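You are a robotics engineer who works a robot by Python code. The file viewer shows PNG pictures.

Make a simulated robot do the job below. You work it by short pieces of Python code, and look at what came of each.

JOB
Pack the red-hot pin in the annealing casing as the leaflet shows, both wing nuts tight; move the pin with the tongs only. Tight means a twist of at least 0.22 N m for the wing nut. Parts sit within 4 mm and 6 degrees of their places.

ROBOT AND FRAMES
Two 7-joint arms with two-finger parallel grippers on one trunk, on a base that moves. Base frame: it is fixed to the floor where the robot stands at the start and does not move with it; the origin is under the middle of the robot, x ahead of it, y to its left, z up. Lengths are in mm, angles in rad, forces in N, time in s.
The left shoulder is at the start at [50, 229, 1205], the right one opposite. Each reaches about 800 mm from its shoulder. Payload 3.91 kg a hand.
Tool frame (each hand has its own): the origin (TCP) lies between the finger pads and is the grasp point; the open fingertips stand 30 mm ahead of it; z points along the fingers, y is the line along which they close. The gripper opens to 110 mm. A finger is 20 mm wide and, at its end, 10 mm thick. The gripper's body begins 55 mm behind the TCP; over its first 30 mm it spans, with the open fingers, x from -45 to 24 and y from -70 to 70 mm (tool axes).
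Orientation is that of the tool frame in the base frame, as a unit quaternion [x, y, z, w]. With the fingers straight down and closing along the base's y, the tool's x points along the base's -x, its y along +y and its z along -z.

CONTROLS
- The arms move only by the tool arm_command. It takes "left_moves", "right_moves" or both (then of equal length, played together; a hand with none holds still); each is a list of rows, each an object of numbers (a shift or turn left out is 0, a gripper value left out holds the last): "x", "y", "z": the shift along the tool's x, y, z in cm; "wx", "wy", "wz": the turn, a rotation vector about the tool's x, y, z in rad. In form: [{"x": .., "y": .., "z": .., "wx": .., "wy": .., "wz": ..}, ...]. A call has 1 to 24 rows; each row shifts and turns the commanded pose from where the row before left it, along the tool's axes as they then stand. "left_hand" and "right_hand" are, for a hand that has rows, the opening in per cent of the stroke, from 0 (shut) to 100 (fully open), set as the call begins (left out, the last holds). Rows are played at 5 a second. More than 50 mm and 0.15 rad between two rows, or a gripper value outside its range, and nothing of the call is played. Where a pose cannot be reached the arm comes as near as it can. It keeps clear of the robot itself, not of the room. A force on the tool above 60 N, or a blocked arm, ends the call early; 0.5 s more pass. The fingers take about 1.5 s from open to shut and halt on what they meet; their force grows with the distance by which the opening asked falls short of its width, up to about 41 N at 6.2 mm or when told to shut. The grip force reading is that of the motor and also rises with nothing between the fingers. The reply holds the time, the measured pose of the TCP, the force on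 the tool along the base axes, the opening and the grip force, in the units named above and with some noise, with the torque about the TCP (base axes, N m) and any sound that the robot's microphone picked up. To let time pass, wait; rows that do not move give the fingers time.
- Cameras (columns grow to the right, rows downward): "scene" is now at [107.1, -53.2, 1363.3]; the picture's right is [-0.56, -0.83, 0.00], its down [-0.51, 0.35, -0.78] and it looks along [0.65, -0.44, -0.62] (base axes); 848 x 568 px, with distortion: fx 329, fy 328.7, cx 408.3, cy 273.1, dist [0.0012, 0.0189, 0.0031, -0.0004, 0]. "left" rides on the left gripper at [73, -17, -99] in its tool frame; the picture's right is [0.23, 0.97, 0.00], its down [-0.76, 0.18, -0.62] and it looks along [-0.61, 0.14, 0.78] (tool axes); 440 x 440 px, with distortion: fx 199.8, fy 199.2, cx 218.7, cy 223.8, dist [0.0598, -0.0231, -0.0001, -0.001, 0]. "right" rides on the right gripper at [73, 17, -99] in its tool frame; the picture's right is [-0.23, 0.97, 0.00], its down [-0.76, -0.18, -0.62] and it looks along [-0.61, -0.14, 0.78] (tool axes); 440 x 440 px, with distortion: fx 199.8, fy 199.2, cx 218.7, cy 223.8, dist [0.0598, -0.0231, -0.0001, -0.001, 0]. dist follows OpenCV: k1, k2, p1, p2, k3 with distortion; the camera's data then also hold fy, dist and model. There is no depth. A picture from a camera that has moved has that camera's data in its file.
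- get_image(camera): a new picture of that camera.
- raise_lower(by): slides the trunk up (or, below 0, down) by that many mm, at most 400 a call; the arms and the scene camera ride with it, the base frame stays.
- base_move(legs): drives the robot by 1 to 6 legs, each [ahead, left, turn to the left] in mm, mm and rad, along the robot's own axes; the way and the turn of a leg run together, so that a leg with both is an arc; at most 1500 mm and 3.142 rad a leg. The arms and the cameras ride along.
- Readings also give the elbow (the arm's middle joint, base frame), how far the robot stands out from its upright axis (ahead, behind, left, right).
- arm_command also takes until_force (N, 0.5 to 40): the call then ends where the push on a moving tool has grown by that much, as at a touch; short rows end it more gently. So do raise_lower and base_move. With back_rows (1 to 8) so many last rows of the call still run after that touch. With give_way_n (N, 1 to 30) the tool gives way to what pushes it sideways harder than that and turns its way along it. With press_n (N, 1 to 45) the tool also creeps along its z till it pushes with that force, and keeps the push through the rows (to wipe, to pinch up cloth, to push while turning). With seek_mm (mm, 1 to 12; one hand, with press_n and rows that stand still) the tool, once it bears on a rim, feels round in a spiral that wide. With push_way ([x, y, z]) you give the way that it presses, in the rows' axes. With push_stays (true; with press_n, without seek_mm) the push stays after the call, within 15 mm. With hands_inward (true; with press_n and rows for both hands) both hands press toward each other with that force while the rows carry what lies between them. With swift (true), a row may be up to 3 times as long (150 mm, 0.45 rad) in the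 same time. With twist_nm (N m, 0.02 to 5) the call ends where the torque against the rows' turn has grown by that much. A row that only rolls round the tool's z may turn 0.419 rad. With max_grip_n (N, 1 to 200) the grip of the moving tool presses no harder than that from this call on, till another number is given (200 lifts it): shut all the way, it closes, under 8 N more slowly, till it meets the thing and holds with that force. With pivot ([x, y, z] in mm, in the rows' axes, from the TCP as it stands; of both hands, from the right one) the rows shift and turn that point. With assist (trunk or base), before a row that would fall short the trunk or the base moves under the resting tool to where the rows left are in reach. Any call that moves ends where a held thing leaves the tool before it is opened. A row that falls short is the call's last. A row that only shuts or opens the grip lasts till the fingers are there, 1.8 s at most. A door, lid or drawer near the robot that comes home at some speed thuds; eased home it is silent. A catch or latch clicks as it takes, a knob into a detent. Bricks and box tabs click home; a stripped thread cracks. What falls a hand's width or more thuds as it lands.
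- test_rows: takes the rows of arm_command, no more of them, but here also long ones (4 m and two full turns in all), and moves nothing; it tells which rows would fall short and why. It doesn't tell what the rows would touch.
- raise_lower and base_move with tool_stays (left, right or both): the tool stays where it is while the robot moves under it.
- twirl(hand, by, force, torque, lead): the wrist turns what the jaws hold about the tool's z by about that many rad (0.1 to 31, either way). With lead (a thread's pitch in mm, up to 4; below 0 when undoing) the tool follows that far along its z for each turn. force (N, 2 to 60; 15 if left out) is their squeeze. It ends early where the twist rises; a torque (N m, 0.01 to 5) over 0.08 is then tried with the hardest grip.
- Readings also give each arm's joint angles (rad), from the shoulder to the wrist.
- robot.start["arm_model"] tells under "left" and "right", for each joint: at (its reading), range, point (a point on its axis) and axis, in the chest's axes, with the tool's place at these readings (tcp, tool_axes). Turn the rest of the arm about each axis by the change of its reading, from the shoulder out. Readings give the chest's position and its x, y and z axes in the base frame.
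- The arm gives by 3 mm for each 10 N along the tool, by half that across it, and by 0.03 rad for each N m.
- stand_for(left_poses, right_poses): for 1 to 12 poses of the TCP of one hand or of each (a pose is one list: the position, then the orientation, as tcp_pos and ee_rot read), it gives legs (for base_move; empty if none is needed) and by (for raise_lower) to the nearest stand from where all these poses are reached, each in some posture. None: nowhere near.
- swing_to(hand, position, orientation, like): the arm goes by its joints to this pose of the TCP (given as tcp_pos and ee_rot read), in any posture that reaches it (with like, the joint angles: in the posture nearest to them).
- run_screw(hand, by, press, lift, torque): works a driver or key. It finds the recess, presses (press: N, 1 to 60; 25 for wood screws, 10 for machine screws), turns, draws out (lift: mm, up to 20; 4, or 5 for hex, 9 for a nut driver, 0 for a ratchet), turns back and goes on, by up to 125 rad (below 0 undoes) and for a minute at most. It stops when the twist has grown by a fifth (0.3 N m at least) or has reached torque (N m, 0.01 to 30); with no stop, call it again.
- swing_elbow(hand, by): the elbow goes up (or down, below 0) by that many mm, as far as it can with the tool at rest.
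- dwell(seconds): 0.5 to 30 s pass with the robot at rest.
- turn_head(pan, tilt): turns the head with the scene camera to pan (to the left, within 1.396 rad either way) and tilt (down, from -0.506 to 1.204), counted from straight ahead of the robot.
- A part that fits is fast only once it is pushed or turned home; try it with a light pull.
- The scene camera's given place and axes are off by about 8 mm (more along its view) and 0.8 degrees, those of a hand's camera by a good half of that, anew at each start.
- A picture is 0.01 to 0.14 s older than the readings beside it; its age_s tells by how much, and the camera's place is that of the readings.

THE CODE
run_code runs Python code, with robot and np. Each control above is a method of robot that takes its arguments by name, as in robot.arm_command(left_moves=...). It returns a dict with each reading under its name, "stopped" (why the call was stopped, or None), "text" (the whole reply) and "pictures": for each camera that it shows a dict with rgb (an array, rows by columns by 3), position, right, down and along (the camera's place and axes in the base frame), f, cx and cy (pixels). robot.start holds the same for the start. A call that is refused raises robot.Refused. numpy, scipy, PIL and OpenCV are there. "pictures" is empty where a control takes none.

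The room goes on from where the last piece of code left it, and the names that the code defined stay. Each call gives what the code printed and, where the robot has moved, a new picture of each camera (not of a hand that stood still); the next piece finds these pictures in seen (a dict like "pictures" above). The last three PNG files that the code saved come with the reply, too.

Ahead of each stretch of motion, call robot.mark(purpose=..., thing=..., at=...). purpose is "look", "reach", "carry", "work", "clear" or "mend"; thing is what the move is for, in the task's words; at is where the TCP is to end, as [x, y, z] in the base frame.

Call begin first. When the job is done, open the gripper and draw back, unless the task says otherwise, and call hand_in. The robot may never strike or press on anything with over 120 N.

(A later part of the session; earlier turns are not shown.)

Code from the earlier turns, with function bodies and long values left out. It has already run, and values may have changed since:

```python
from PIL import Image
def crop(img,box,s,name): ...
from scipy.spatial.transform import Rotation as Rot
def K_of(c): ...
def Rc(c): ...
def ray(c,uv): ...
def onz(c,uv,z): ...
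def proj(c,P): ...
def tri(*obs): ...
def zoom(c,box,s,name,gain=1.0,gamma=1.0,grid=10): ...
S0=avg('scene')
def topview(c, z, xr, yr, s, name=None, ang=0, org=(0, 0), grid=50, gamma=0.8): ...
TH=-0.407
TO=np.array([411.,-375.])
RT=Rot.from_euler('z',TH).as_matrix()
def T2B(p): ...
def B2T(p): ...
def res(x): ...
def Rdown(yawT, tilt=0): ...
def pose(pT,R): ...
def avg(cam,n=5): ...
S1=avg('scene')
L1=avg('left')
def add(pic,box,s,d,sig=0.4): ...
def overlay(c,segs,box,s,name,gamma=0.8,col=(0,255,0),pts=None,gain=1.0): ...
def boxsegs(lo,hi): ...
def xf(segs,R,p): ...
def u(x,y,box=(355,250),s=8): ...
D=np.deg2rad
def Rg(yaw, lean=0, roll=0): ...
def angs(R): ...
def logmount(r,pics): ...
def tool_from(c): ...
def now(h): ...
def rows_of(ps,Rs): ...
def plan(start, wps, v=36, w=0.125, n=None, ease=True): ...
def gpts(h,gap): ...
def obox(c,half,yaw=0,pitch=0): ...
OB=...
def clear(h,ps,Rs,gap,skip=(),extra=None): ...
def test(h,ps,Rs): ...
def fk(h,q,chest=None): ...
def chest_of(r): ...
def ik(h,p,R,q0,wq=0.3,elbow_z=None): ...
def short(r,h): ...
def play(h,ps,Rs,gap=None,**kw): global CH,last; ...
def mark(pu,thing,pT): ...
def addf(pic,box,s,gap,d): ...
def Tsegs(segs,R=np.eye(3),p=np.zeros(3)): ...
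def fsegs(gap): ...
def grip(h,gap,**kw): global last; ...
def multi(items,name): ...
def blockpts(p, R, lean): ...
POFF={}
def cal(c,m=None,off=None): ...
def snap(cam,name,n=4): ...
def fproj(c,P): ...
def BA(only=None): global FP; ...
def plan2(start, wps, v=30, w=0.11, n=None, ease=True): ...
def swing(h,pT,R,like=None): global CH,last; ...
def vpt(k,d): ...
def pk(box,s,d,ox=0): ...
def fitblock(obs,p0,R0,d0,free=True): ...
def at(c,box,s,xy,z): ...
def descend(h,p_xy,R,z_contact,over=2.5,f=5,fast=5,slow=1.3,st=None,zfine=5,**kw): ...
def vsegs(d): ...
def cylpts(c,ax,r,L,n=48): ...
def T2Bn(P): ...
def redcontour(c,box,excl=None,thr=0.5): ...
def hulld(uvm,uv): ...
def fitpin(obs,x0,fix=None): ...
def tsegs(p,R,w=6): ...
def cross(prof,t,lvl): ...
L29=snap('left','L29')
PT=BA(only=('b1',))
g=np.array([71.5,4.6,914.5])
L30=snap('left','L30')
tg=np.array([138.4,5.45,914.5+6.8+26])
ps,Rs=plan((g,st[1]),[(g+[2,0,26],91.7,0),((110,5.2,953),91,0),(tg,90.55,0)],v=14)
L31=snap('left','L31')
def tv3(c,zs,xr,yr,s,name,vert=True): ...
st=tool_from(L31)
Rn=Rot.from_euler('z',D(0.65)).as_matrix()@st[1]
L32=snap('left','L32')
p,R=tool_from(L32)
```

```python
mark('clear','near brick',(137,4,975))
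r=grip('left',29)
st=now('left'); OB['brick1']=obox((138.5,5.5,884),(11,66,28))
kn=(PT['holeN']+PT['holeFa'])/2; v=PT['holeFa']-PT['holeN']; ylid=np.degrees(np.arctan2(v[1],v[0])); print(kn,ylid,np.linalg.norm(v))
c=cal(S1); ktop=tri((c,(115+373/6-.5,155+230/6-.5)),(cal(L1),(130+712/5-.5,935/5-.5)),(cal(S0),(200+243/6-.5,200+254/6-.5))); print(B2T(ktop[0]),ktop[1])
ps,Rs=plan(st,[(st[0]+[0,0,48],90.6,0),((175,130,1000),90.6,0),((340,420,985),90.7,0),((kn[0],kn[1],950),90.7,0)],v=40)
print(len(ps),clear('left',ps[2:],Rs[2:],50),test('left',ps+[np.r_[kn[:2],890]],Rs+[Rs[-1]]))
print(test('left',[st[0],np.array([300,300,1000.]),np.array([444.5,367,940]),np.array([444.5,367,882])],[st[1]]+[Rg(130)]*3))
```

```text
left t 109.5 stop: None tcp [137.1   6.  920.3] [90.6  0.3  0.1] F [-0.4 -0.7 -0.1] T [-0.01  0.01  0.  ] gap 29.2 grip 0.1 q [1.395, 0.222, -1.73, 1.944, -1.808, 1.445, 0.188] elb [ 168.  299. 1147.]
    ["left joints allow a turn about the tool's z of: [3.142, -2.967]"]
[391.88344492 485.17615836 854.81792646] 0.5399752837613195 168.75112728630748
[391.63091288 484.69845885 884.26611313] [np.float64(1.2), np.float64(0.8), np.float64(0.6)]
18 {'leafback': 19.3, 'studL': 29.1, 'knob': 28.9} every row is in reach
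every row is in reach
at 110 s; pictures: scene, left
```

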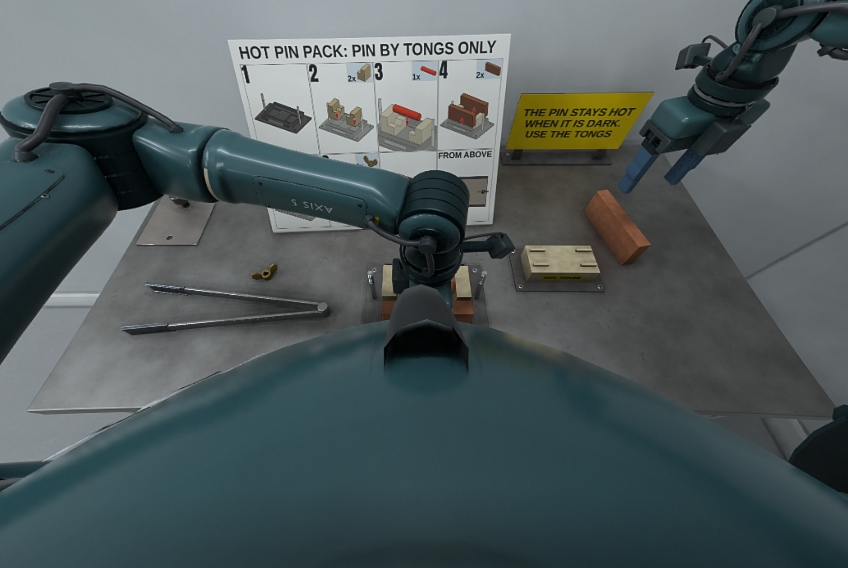

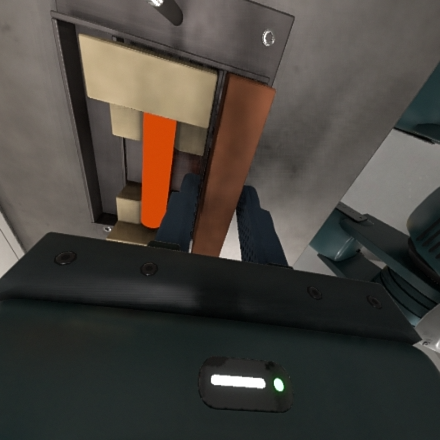

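```python
ps,Rs=plan(st,[(st[0]+[0,0,48],90.6,0),((170,140,1003),90.6,0),((320,420,985),90.6,0),((kn[0],kn[1],945),90.55,0)],v=40)
print(len(ps),clear('left',ps[2:],Rs[2:],29))
mark('reach','lid',np.r_[kn[:2],890])
r=play('left',ps,Rs)
L33=snap('left','L33'); R33=snap('right','R33'); S33=snap('scene','S33')
overlay(cal(R33),[],(170,70,270,240),6,'a.png',pts=[T2B(PT[k]) for k in('b2NL','b2NR','b2FaL','b2FaR')],gamma=0.7)
zoom(S33,(355,240,500,335),8,'b.png',gamma=0.7)
zoom(L33,(80,70,360,270),4.5,'c.png',gamma=0.7)
```

```text
18 {'studL': 30.3, 'knob': 23.0}
left t 113.4 stop: None tcp [391.9 483.1 947.7] [90.6  0.1 -0.1] F [-0.1  0.6  0.8] T [0.01 0.02 0.  ] gap 29.2 grip 0.0 q [1.44, 0.812, -1.578, 0.817, -1.566, 1.436, -1.557] elb [  95.  468. 1177.]
    ["left joints allow a turn about the tool's z of: [1.396, -4.538]"]
at 113 s; pictures: scene, left, a.png, b.png, c.png
```

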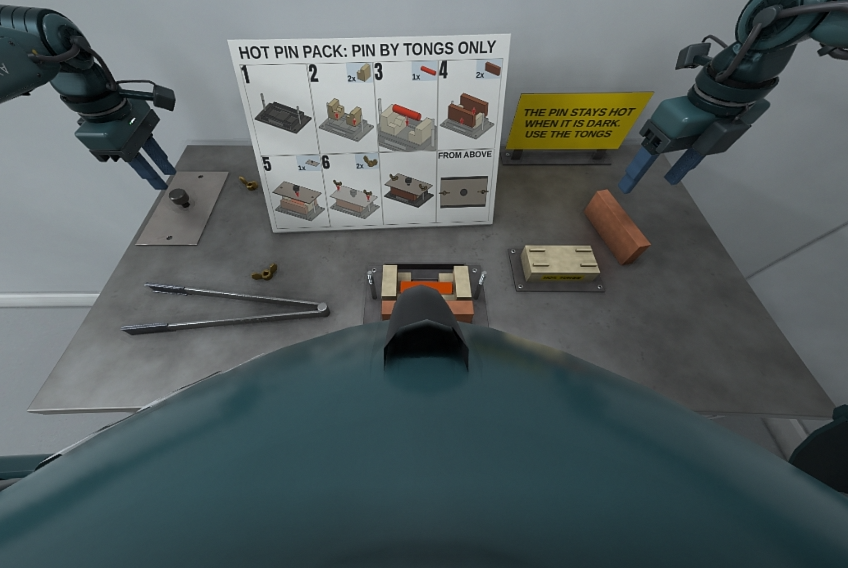

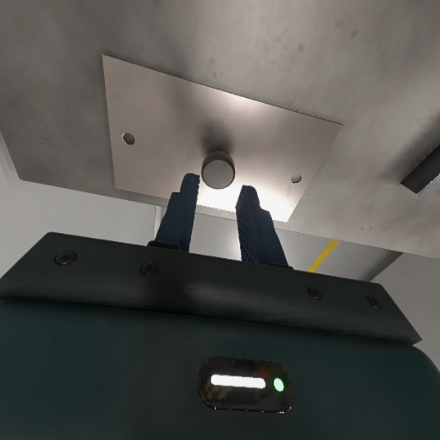

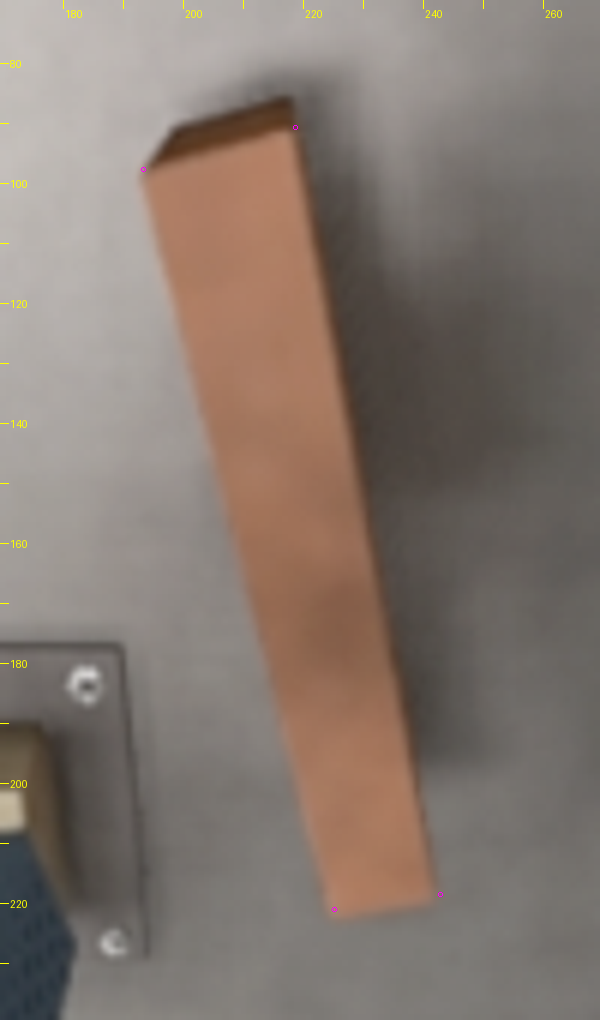

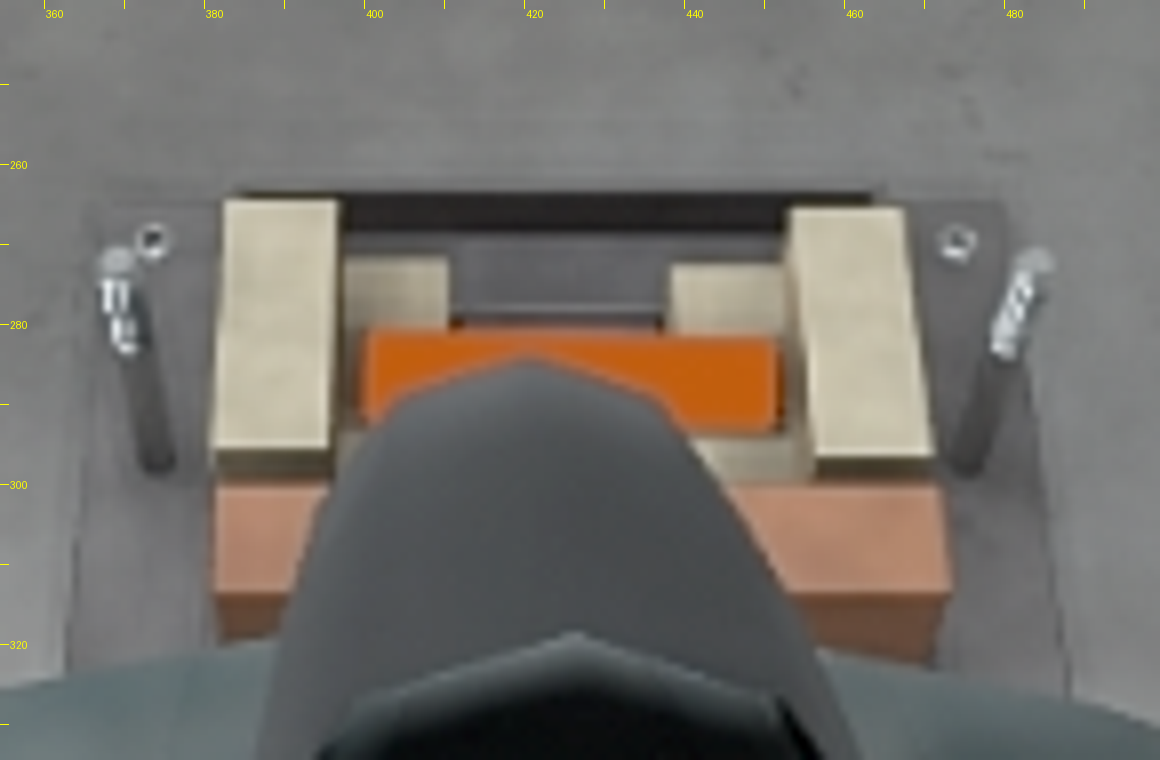

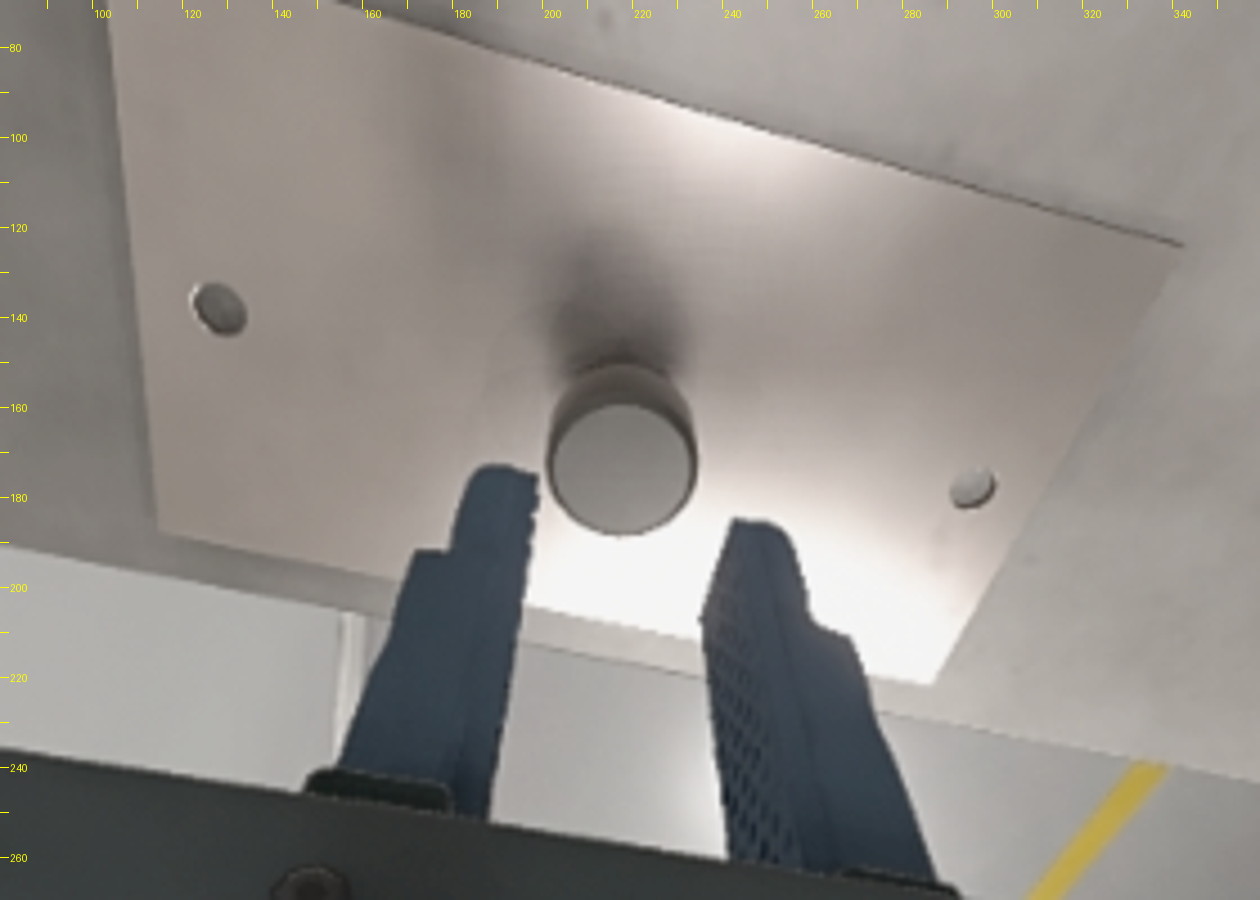

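```python
add('R33',(170,70),6,dict(b2FaL=(140,177),b2FaR=(294,129),b2NR=(437,904),b2NL=(330,922),crFR=(114,943),crBR=(84,684)),sig=0.3)
add('R1',(225,95),6,dict(crBR=(296,489)))
add('L33',(80,70),4.5,dict(holeFa=(219,309),holeN=(972,487),lidNR=(1184,244),lidNL=(934,686),lidFaL=(158,530)),sig=0.35)
PT=BA(only=('b2','hole','lid'))
b2=[PT[k] for k in('b2NL','b2NR','b2FaL','b2FaR')]; cb2=np.mean(b2,0); v=(b2[2]+b2[3]-b2[0]-b2[1]); yb2=np.degrees(np.arctan2(v[1],v[0]))-180; print(cb2,yb2)
g=np.r_[cb2[:2],914.0]; p,R=tool_from(R33); p=p+RT.T@POFF['R33'][3:]
ps,Rs=plan((p,R),[(g+[0,0,25],yb2,0),(g,yb2,0)],v=20)
mark('reach','far brick',g)
r=play('right',ps,Rs,gap=42)
r=grip('right',0)
R34=snap('right','R34'); st=tool_from(R34); print(st[0],angs(st[1]))
tg=np.array([226.6,5.9,914+7+27])
brk=np.array([(x,y,z) for x in np.linspace(-66,66,9) for y in(-11,11) for z in(10,40,65)],float)
ps,Rs=plan((g,st[1]),[(g+[-3,0,45],yb2+3,0),((275,-235,980),-115,0),((243,-90,975),-92,0),((235,0,965),-89.45,0),(tg,-89.45,0)],v=27,w=0.12)
print(len(ps),clear('right',ps[2:],Rs[2:],22,extra=brk,skip=('brick2',)),test('right',ps,Rs))
```

```text
scene [-0.0066 -0.0097 -0.0059 -2.4981 -1.6349 -3.49  ]
left [-0.0028  0.0024 -0.001  -0.2199  2.2438 -0.519 ]
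right [ 0.0029  0.0037  0.0011 -4.6977 -9.995  -0.6966]
{'S0': [-0.1, 0.1, -0.3], 'R0': [0.0, 0.2, -0.0], 'S1': [0.2, 0.1, 0.2], 'R1': [-0.2, 0.1, -0.1], 'L1': [-0.1, 0.2, 0.1], 'L2': [0.3, 0.2, -0.0], 'L3': [-0.4, -0.2, -0.3], 'L4': [-0.2, -0.2, 0.3], 'S4': [0.0, -0.1, 0.0], 'R4': [-0.0, 0.0, -0.0], 'L5': [0.2, -0.1, -0.1], 'L9': [0.1, -0.4, -0.1], 'R10': [-0.1, -0.1, 0.2], 'R13': [-0.3, -0.0, 0.2], 'R15': [1.0, -0.1, -0.2], 'L29': [-0.2, 0.4, 0.2], 'L33': [-0.3, 0.3, 0.2], 'R33': [0.2, -0.3, -0.4]}
rms 0.55 finger [ 9.38 29.47  1.  ]
[]
b2FaL [ 383.8 -313.8  905.1] [0.5 0.5 1.2]
b2FaR [ 389.6 -334.6  905.3] [0.5 0.5 1.2]
b2NR [ 260.3 -365.6  904.8] [0.5 0.5 1. ]
b2NL [ 255.1 -344.1  904.4] [0.5 0.5 1. ]
b2NLb [ 254.6 -344.9  852.5] [0.8 1.  1.5]
lidFaL [491.8 541.7 853.4] [1.6 0.9 2. ]
lidFaR [494.1 430.6 851.7] [2.2 0.7 2.2]
lidNR [293.1 428.7 852.4] [0.6 0.5 1.1]
lidNL [291.7 539.3 854. ] [0.6 0.7 1.2]
holeFa [475.5 485.2 854.9] [1.2 0.7 1.8]
holeN [308.5 484.7 853.1] [0.6 0.6 1.2]
[ 322.21308058 -339.5310248   904.90480173] -166.63512158632528
right t 115.1 stop: None tcp [ 320.2 -340.7  915.6] [-166.4    0.    -0.1] F [ 0.3  0.3 -0.4] T [ 0.04 -0.04 -0.01] gap 42.0 grip 0.1 q [1.756, 0.935, -2.178, 1.464, -1.401, 1.131, 0.225] elb [  67. -442. 1231.]
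    ["right joints allow a turn about the tool's z of: [2.793, -3.142]"]
right t 115.8 stop: None tcp [ 320.6 -340.3  915.8] [-166.4    0.1   -0.1] F [ 0.8  1.1 -0.2] T [ 0.05 -0.06  0.07] gap 21.5 grip 40.5 q [1.756, 0.935, -2.176, 1.464, -1.401, 1.131, 0.225] elb [  67. -442. 1231.]
    ["right joints allow a turn about the tool's z of: [2.793, -3.142]"]
[ 321.62437248 -340.16695511  916.47384925] [-166.44510095    0.2486732     0.0043569 ]
21 {'studL': 33.9, 'studR': 31.0, 'rim': 8.5, 'cradle': 22.7, 'pin': 24.3, 'table': 31.0, 'V1': 5.4, 'V2': 5.0} every row is in reach
at 116 s; pictures: scene, right
```

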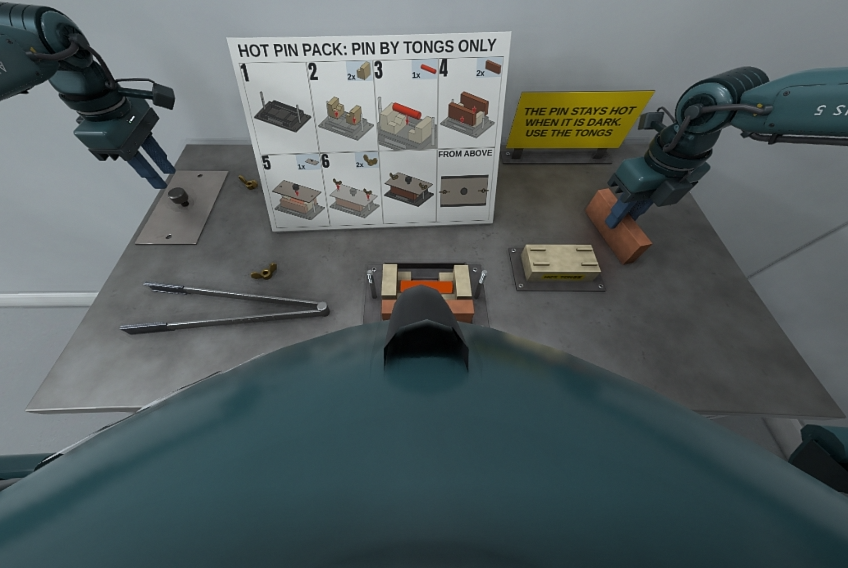

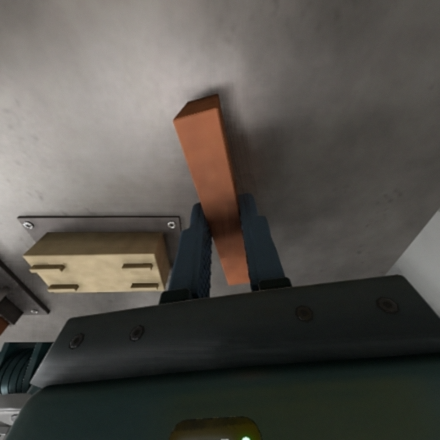

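```python
s0=np.array([321.1,-340.2,916.1]); tg=np.array([227.3,5.9,916.1+6.8+27])
ps,Rs=plan((s0,st[1]),[(s0+[-3,0,45],yb2+3,0),((275,-235,982),-115,0),((245,-90,977),-92,0),((236,0,967),-89.45,0),(tg,-89.45,0)],v=27,w=0.12)
mark('carry','far brick to the rear slot',tg-[0,0,27])
r=play('right',ps,Rs)
R35=snap('right','R35'); S35=snap('scene','S35'); p,R=tool_from(R35); print(p,angs(R))
zb=p[2]-(916.3-849.8)
tv3(R35,[873.5,zb,zb+55.2],(205,247),(-60,82),9,'a.png')
zoom(R35,(130,20,300,290),4,'b.png',gamma=0.6)
```

```text
right t 120.2 stop: None tcp [227.6   7.6 948.1] [-89.7  -0.1   0.5] F [-0.2  0.1 -2.9] T [-0.02 -0.02  0.01] gap 21.5 grip 41.0 q [1.726, 0.264, -1.969, 1.747, -1.47, 1.199, -0.141] elb [ 174. -267. 1247.]
    ["right joints allow a turn about the tool's z of: [3.142, -2.793]"]
[229.36557073   8.45431552 947.01645529] [-89.77021486  -0.08737039   0.38789153]
at 120 s; pictures: scene, right, a.png, b.png
```

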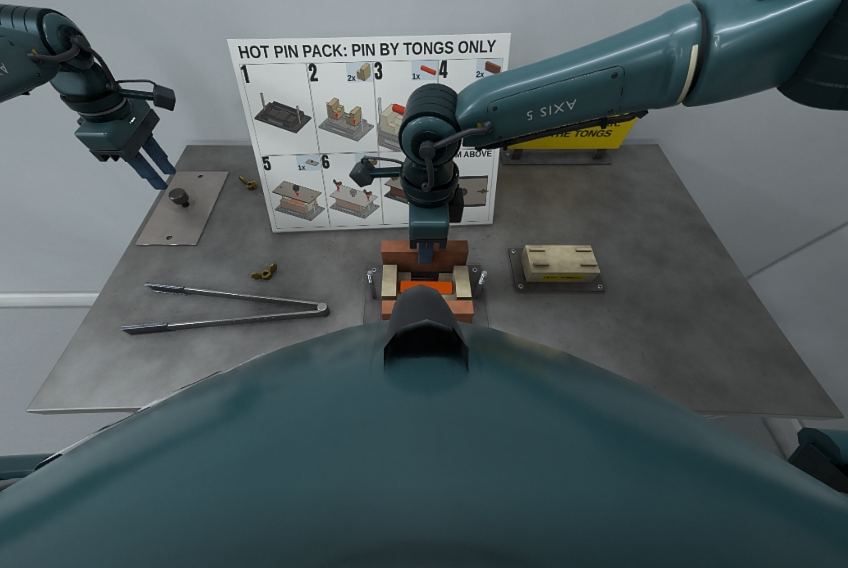

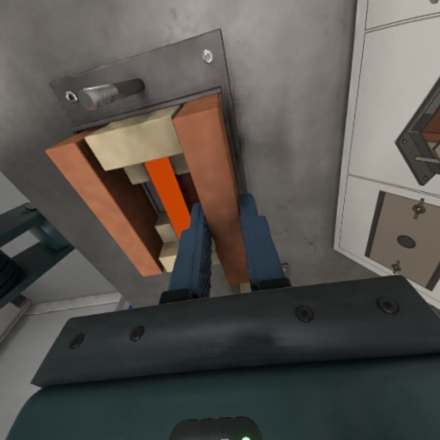

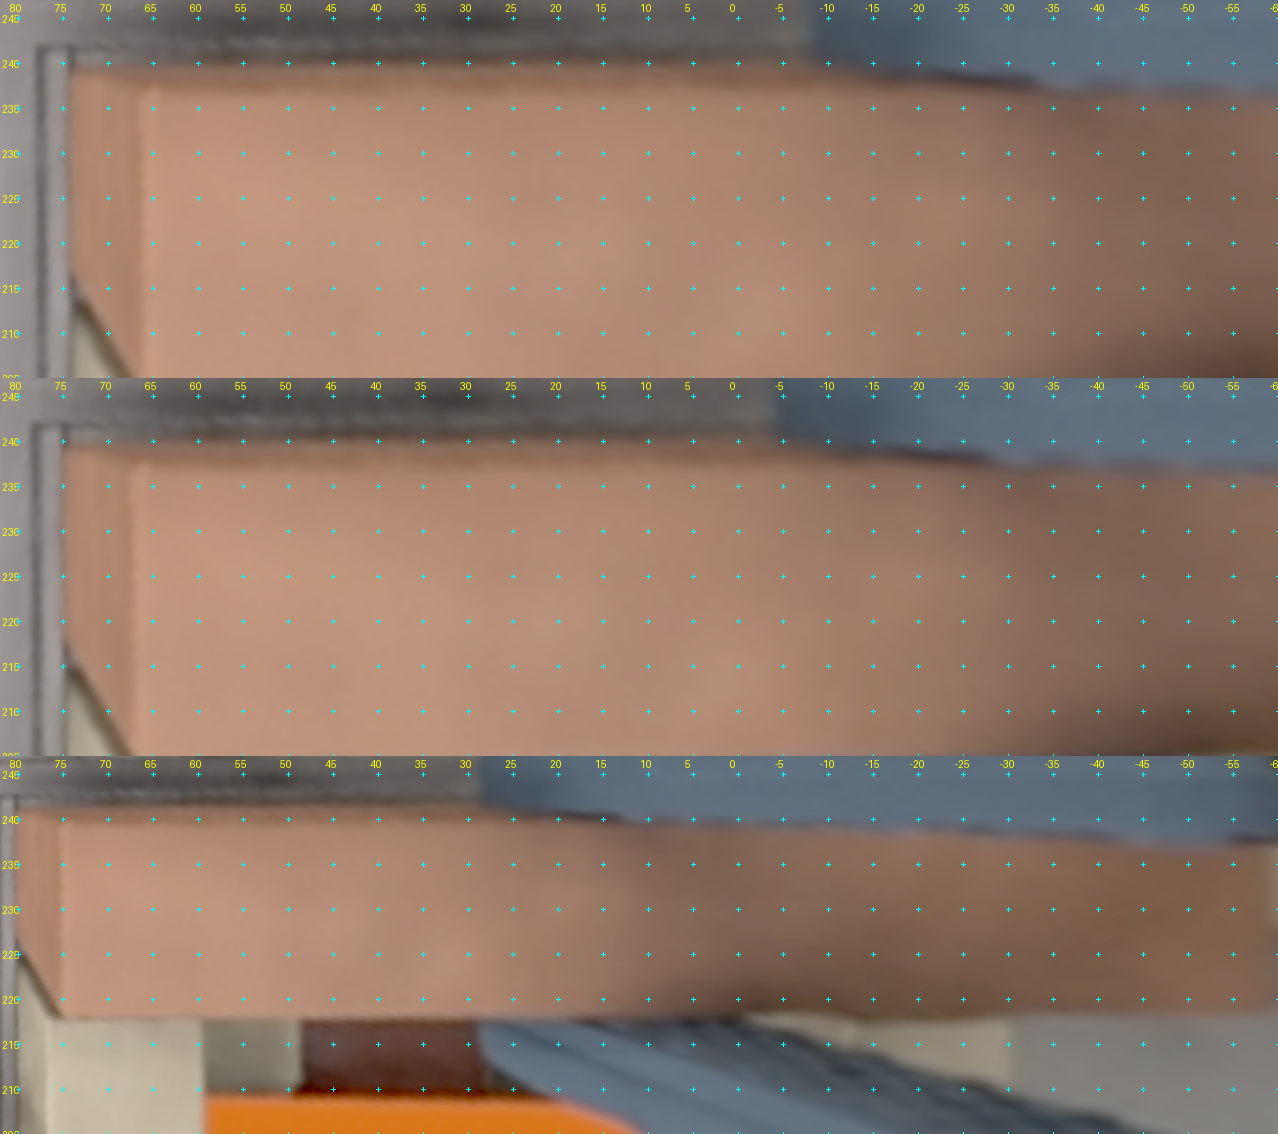

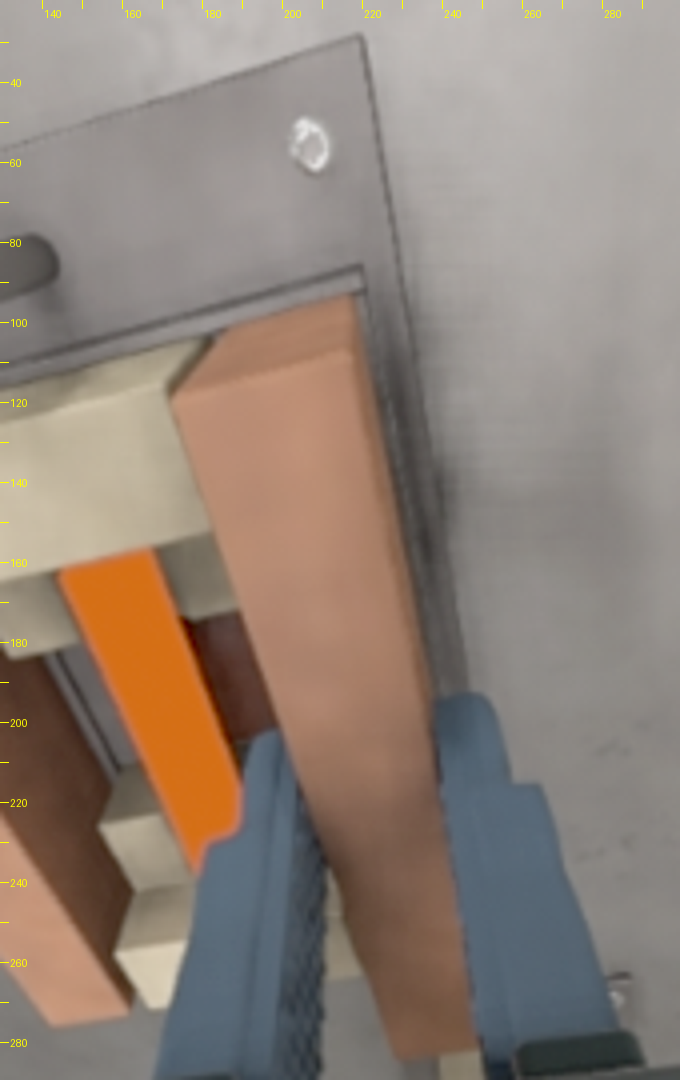

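```python
st=tool_from(R35); Rn=Rg(-89.47,angs(st[1])[1]+0.15,0)
r=descend('right',st[0][:2]+[-1.4,-1.8],Rn,st[0][2]-25.5,st=st,fast=2.8,f=8,zfine=3.5,slow=1.3)
R36=snap('right','R36'); p,R=tool_from(R36); print(p,st[0]-p)
```

```text
right t 123.0 stop: None tcp [227.5   6.5 922. ] [-89.5  -0.   -0. ] F [-2.7 -4.4  4.9] T [ 0.32  0.03 -0.02] gap 21.5 grip 40.4 q [1.681, 0.257, -2.002, 1.733, -1.524, 1.159, -0.134] elb [ 175. -265. 1232.]
    ["right joints allow a turn about the tool's z of: [3.142, -2.793]"]
[226.60173855   4.73856785 921.20487639] [ 2.76383217  3.71574766 25.8115789 ]
at 123 s; pictures: scene, right
```

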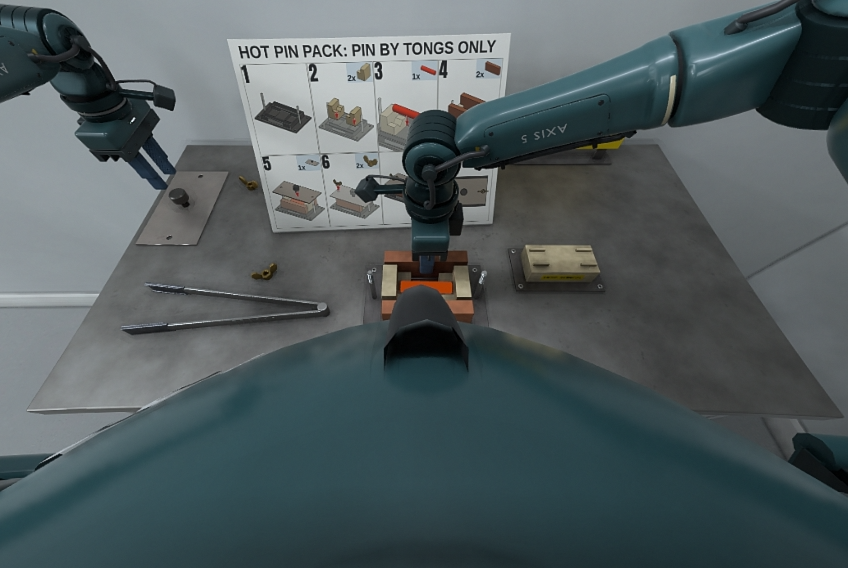

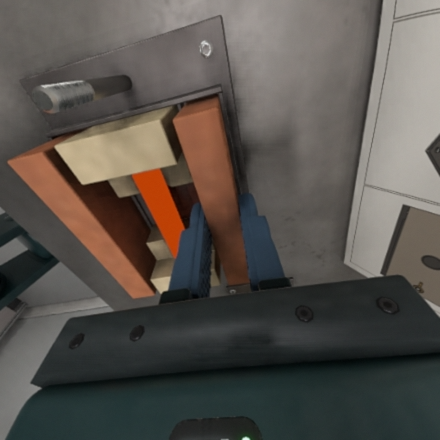

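```python
park=np.array([200,-265,1000.])
mark('clear','far brick',park)
r=grip('right',29)
st=now('right'); OB['brick2']=obox((226.5,5.9,884),(11,66,28))
ps,Rs=plan(st,[(st[0]+[0,0,45],-89.5,0),((222,-70,1005),-89.5,18),(park,-90,65)],v=36)
print(len(ps),clear('right',ps[2:],Rs[2:],29),test('right',ps,Rs))
r=play('right',ps,Rs)
R37=snap('right','R37'); S37=snap('scene','S37')
multi([(cal(S37),(355,235,500,335),5.5),(cal(R37),(140,70,280,200),5)],'a.png')
im=[topview(cal(L33),z,xr,yr,7,ang=TH,org=TO,grid=5) for z,xr,yr in[(884.3,(370,415),(462,508)),(853.5,(295,322),(470,500)),(853.5,(462,490),(470,500))]]
o=Image.new('RGB',(sum(i.width for i in im),im[0].height));x=0
for i in im:o.paste(i,(x,0));x+=i.width
o.resize((o.width*3//2,o.height*3//2)).save('b.png')
```

```text
right t 124.0 stop: None tcp [227.8   6.3 921.9] [-89.4  -0.5   0.1] F [0.4 0.1 0.5] T [-0.02  0.   -0.02] gap 29.4 grip 0.0 q [1.681, 0.255, -2.002, 1.733, -1.524, 1.162, -0.133] elb [ 173. -266. 1231.]
    ["right joints allow a turn about the tool's z of: [3.142, -2.793]"]
13 {'studR': 37.9} every row is in reach
right t 127.0 stop: None tcp [ 199.3 -263.5  997. ] [-89.8  65.2  -0.3] F [-0.1 -0.8  0.1] T [0.01 0.   0.01] gap 29.4 grip 0.1 q [1.307, 1.433, -1.696, 1.738, -0.422, 1.133, -1.806] elb [ -65. -509. 1187.]
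    ["right joints allow a turn about the tool's z of: [4.887, -1.222]"]
at 127 s; pictures: scene, right, a.png, b.png
```

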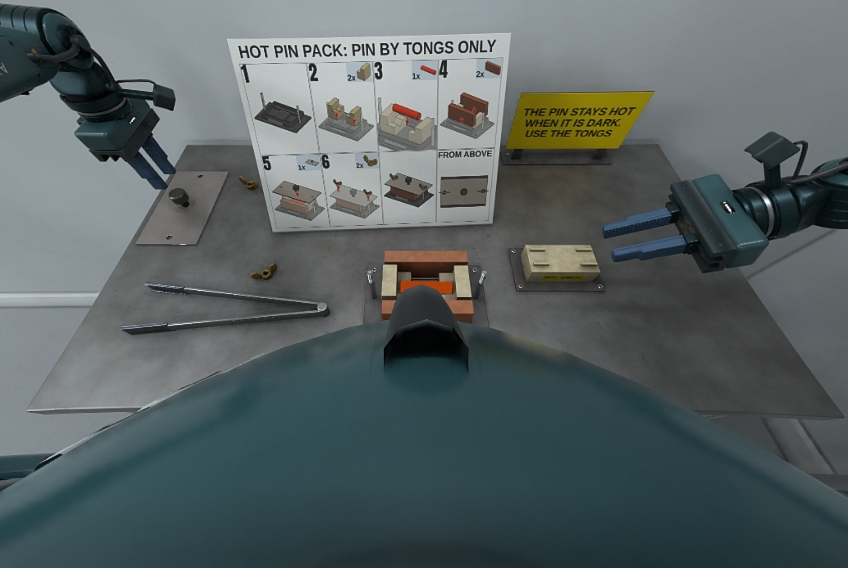

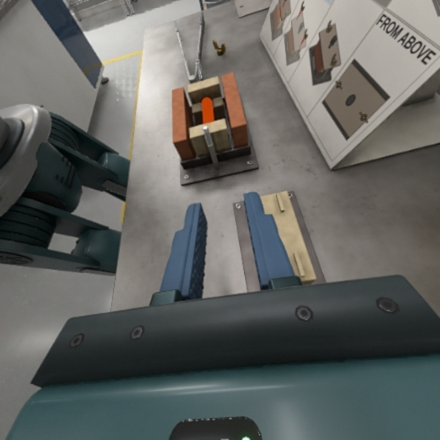

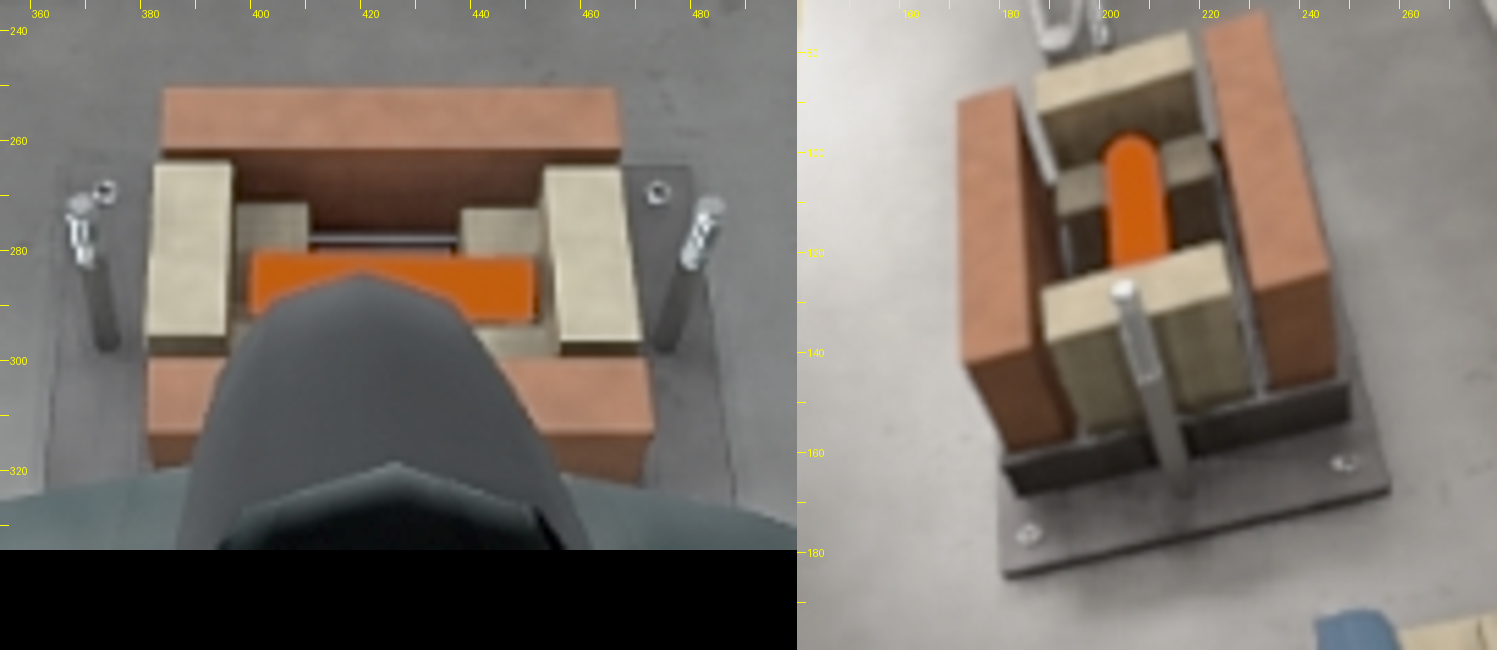

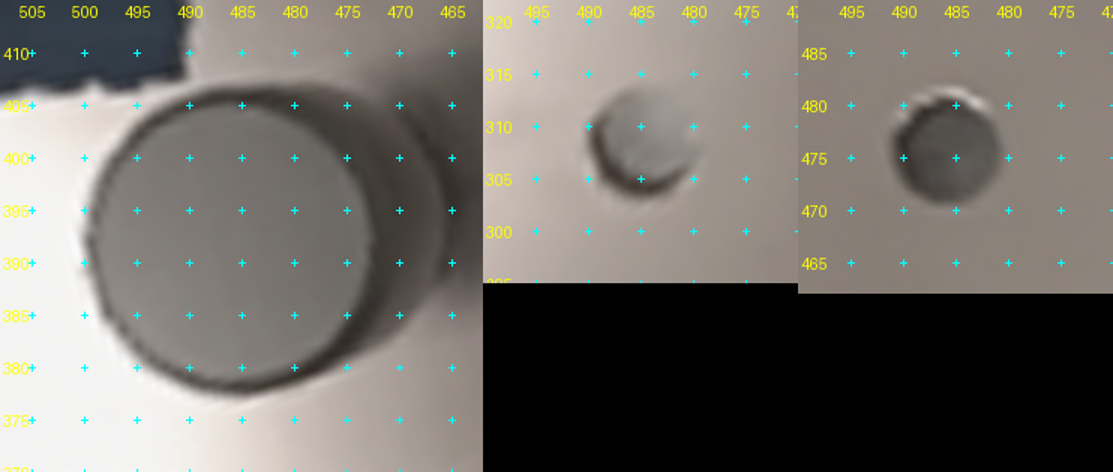

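```python
p,R=tool_from(L33); p=p+RT.T@POFF['L33'][3:]; print(p,now('left')[0])
g=np.array([392.2,485.4,887.5])
ps,Rs=plan((p,R),[(g+[0,0,42],90.4,0),(g+[0,0,20],90.4,0),(g,90.4,0)],v=11)
mark('reach','lid',g)
r=play('left',ps,Rs,gap=48)
r=grip('left',0)
L38=snap('left','L38'); st=tool_from(L38); print(st[0],angs(st[1]))
lidp=np.array([(x,y,35.) for x in np.linspace(-56,56,5) for y in np.linspace(-101,101,9)])
tg=np.array([182.7,5.7,887.5+(933.5+9-850.5)])
ps,Rs=plan(st,[(st[0]+[-4,-2,40],90,0),((265,430,975),60,0),((190,230,993),18,0),((183,40,992),1,0),(tg,0.55,0)],v=36,w=0.12)
print(len(ps),clear('left',ps[2:],Rs[2:],30,extra=lidp,skip=('knob',)),test('left',ps,Rs))
zoom(L38,(40,60,380,280),4,'a.png',gamma=0.7)
```

```text
[392.02864667 483.97601535 946.66569439] [392.31108467 483.86406044 946.45462147]
left t 128.9 stop: None tcp [389.9 485.7 887.7] [90.6  0.1  0.1] F [0.8 0.6 0. ] T [-0.01 -0.    0.  ] gap 47.3 grip 0.0 q [1.332, 0.761, -1.576, 0.721, -1.559, 1.328, -1.604] elb [ 101.  451. 1149.]
    ["left joints allow a turn about the tool's z of: [1.396, -4.538]"]
left t 129.6 stop: None tcp [390.2 485.5 887.8] [90.2  0.1  0.1] F [ 0.3 -0.2 -0.4] T [-0.05  0.02  0.02] gap 29.6 grip 41.4 q [1.332, 0.761, -1.574, 0.719, -1.559, 1.328, -1.613] elb [ 101.  451. 1149.]
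    ["left joints allow a turn about the tool's z of: [1.396, -4.538]"]
[391.94015518 486.26282146 887.73668478] [90.24238908 -0.05577533  0.07616074]
21 {'leafback': 4.9, 'studL': 10.2, 'studR': 8.9, 'brick1': 32.5, 'brick2': 32.5, 'V1': 32.5, 'V2': 32.5} every row is in reach
at 130 s; pictures: scene, left, a.png
```

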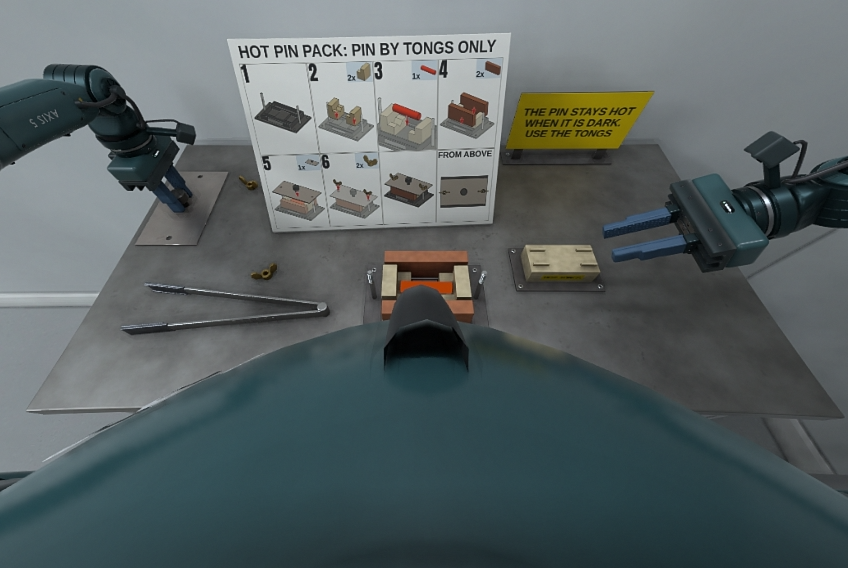

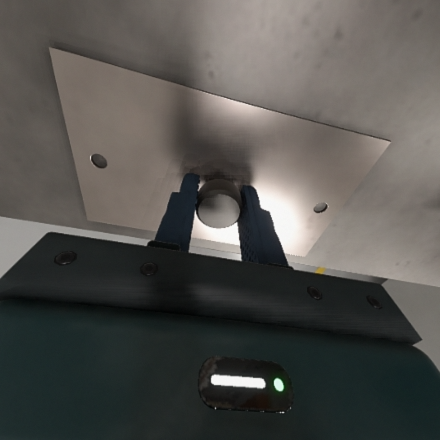

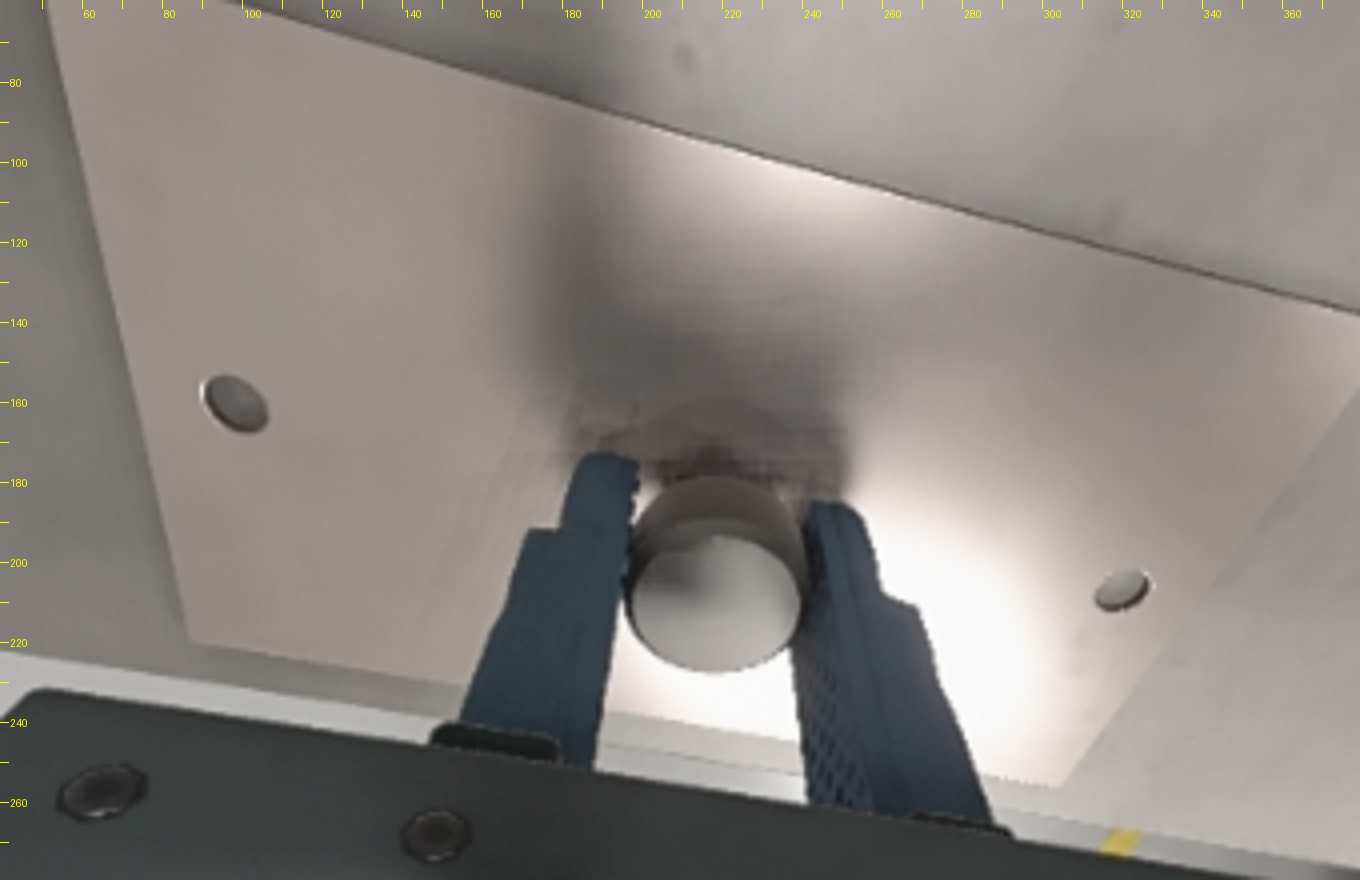

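```python
tg=np.array([182.7,5.7,887.7+(933.5+7-850.5)])
ps,Rs=plan(st,[(st[0]+[-6,0,40],90,0),((240,445,975),62,0),((170,240,995),18,0),((181,40,994),1,0),(tg,0.55-0.15,0)],v=35,w=0.12)
print(len(ps),clear('left',ps[2:],Rs[2:],30,extra=lidp,skip=('knob',)),test('left',ps,Rs))
mark('carry','lid onto the studs',tg-[0,0,28])
r=play('left',ps,Rs)
L39=snap('left','L39'); R39=snap('right','R39'); S39=snap('scene','S39'); p,R=tool_from(L39); print(p,angs(R))
pp=[T2B(PT[k]) for k in('studL','studR','cFL','cFR')]
multi([(cal(L39),(75,135,125,185),12,[],pp),(cal(L39),(295,180,345,230),12,[],pp)],'a.png')
overlay(cal(L39),[],(30,20,420,280),3.5,'b.png',pts=pp,gamma=0.7)
multi([(cal(S39),(345,215,505,335),5,[],pp),(cal(R39),(160,50,270,190),5,[],pp)],'c.png')
```

```text
22 {'leafback': 29.7, 'studL': 8.8, 'studR': 7.2, 'brick1': 30.7, 'brick2': 30.7, 'V1': 30.7, 'V2': 30.7} every row is in reach
left t 134.4 stop: None tcp [182.6   3.1 977.1] [ 0.5 -0.2 -0.3] F [ 0.1 -0.2 -7.1] T [-0.    0.03  0.01] gap 29.6 grip 40.7 q [1.47, 0.223, -1.602, 1.833, -1.681, 1.55, -1.522] elb [ 173.  303. 1177.]
    ["left joints allow a turn about the tool's z of: [1.396, -4.538]"]
[182.65703768   2.94723664 976.72583858] [ 0.70395126 -0.26473908 -0.33734763]
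at 134 s; pictures: scene, left, a.png, b.png, c.png
```

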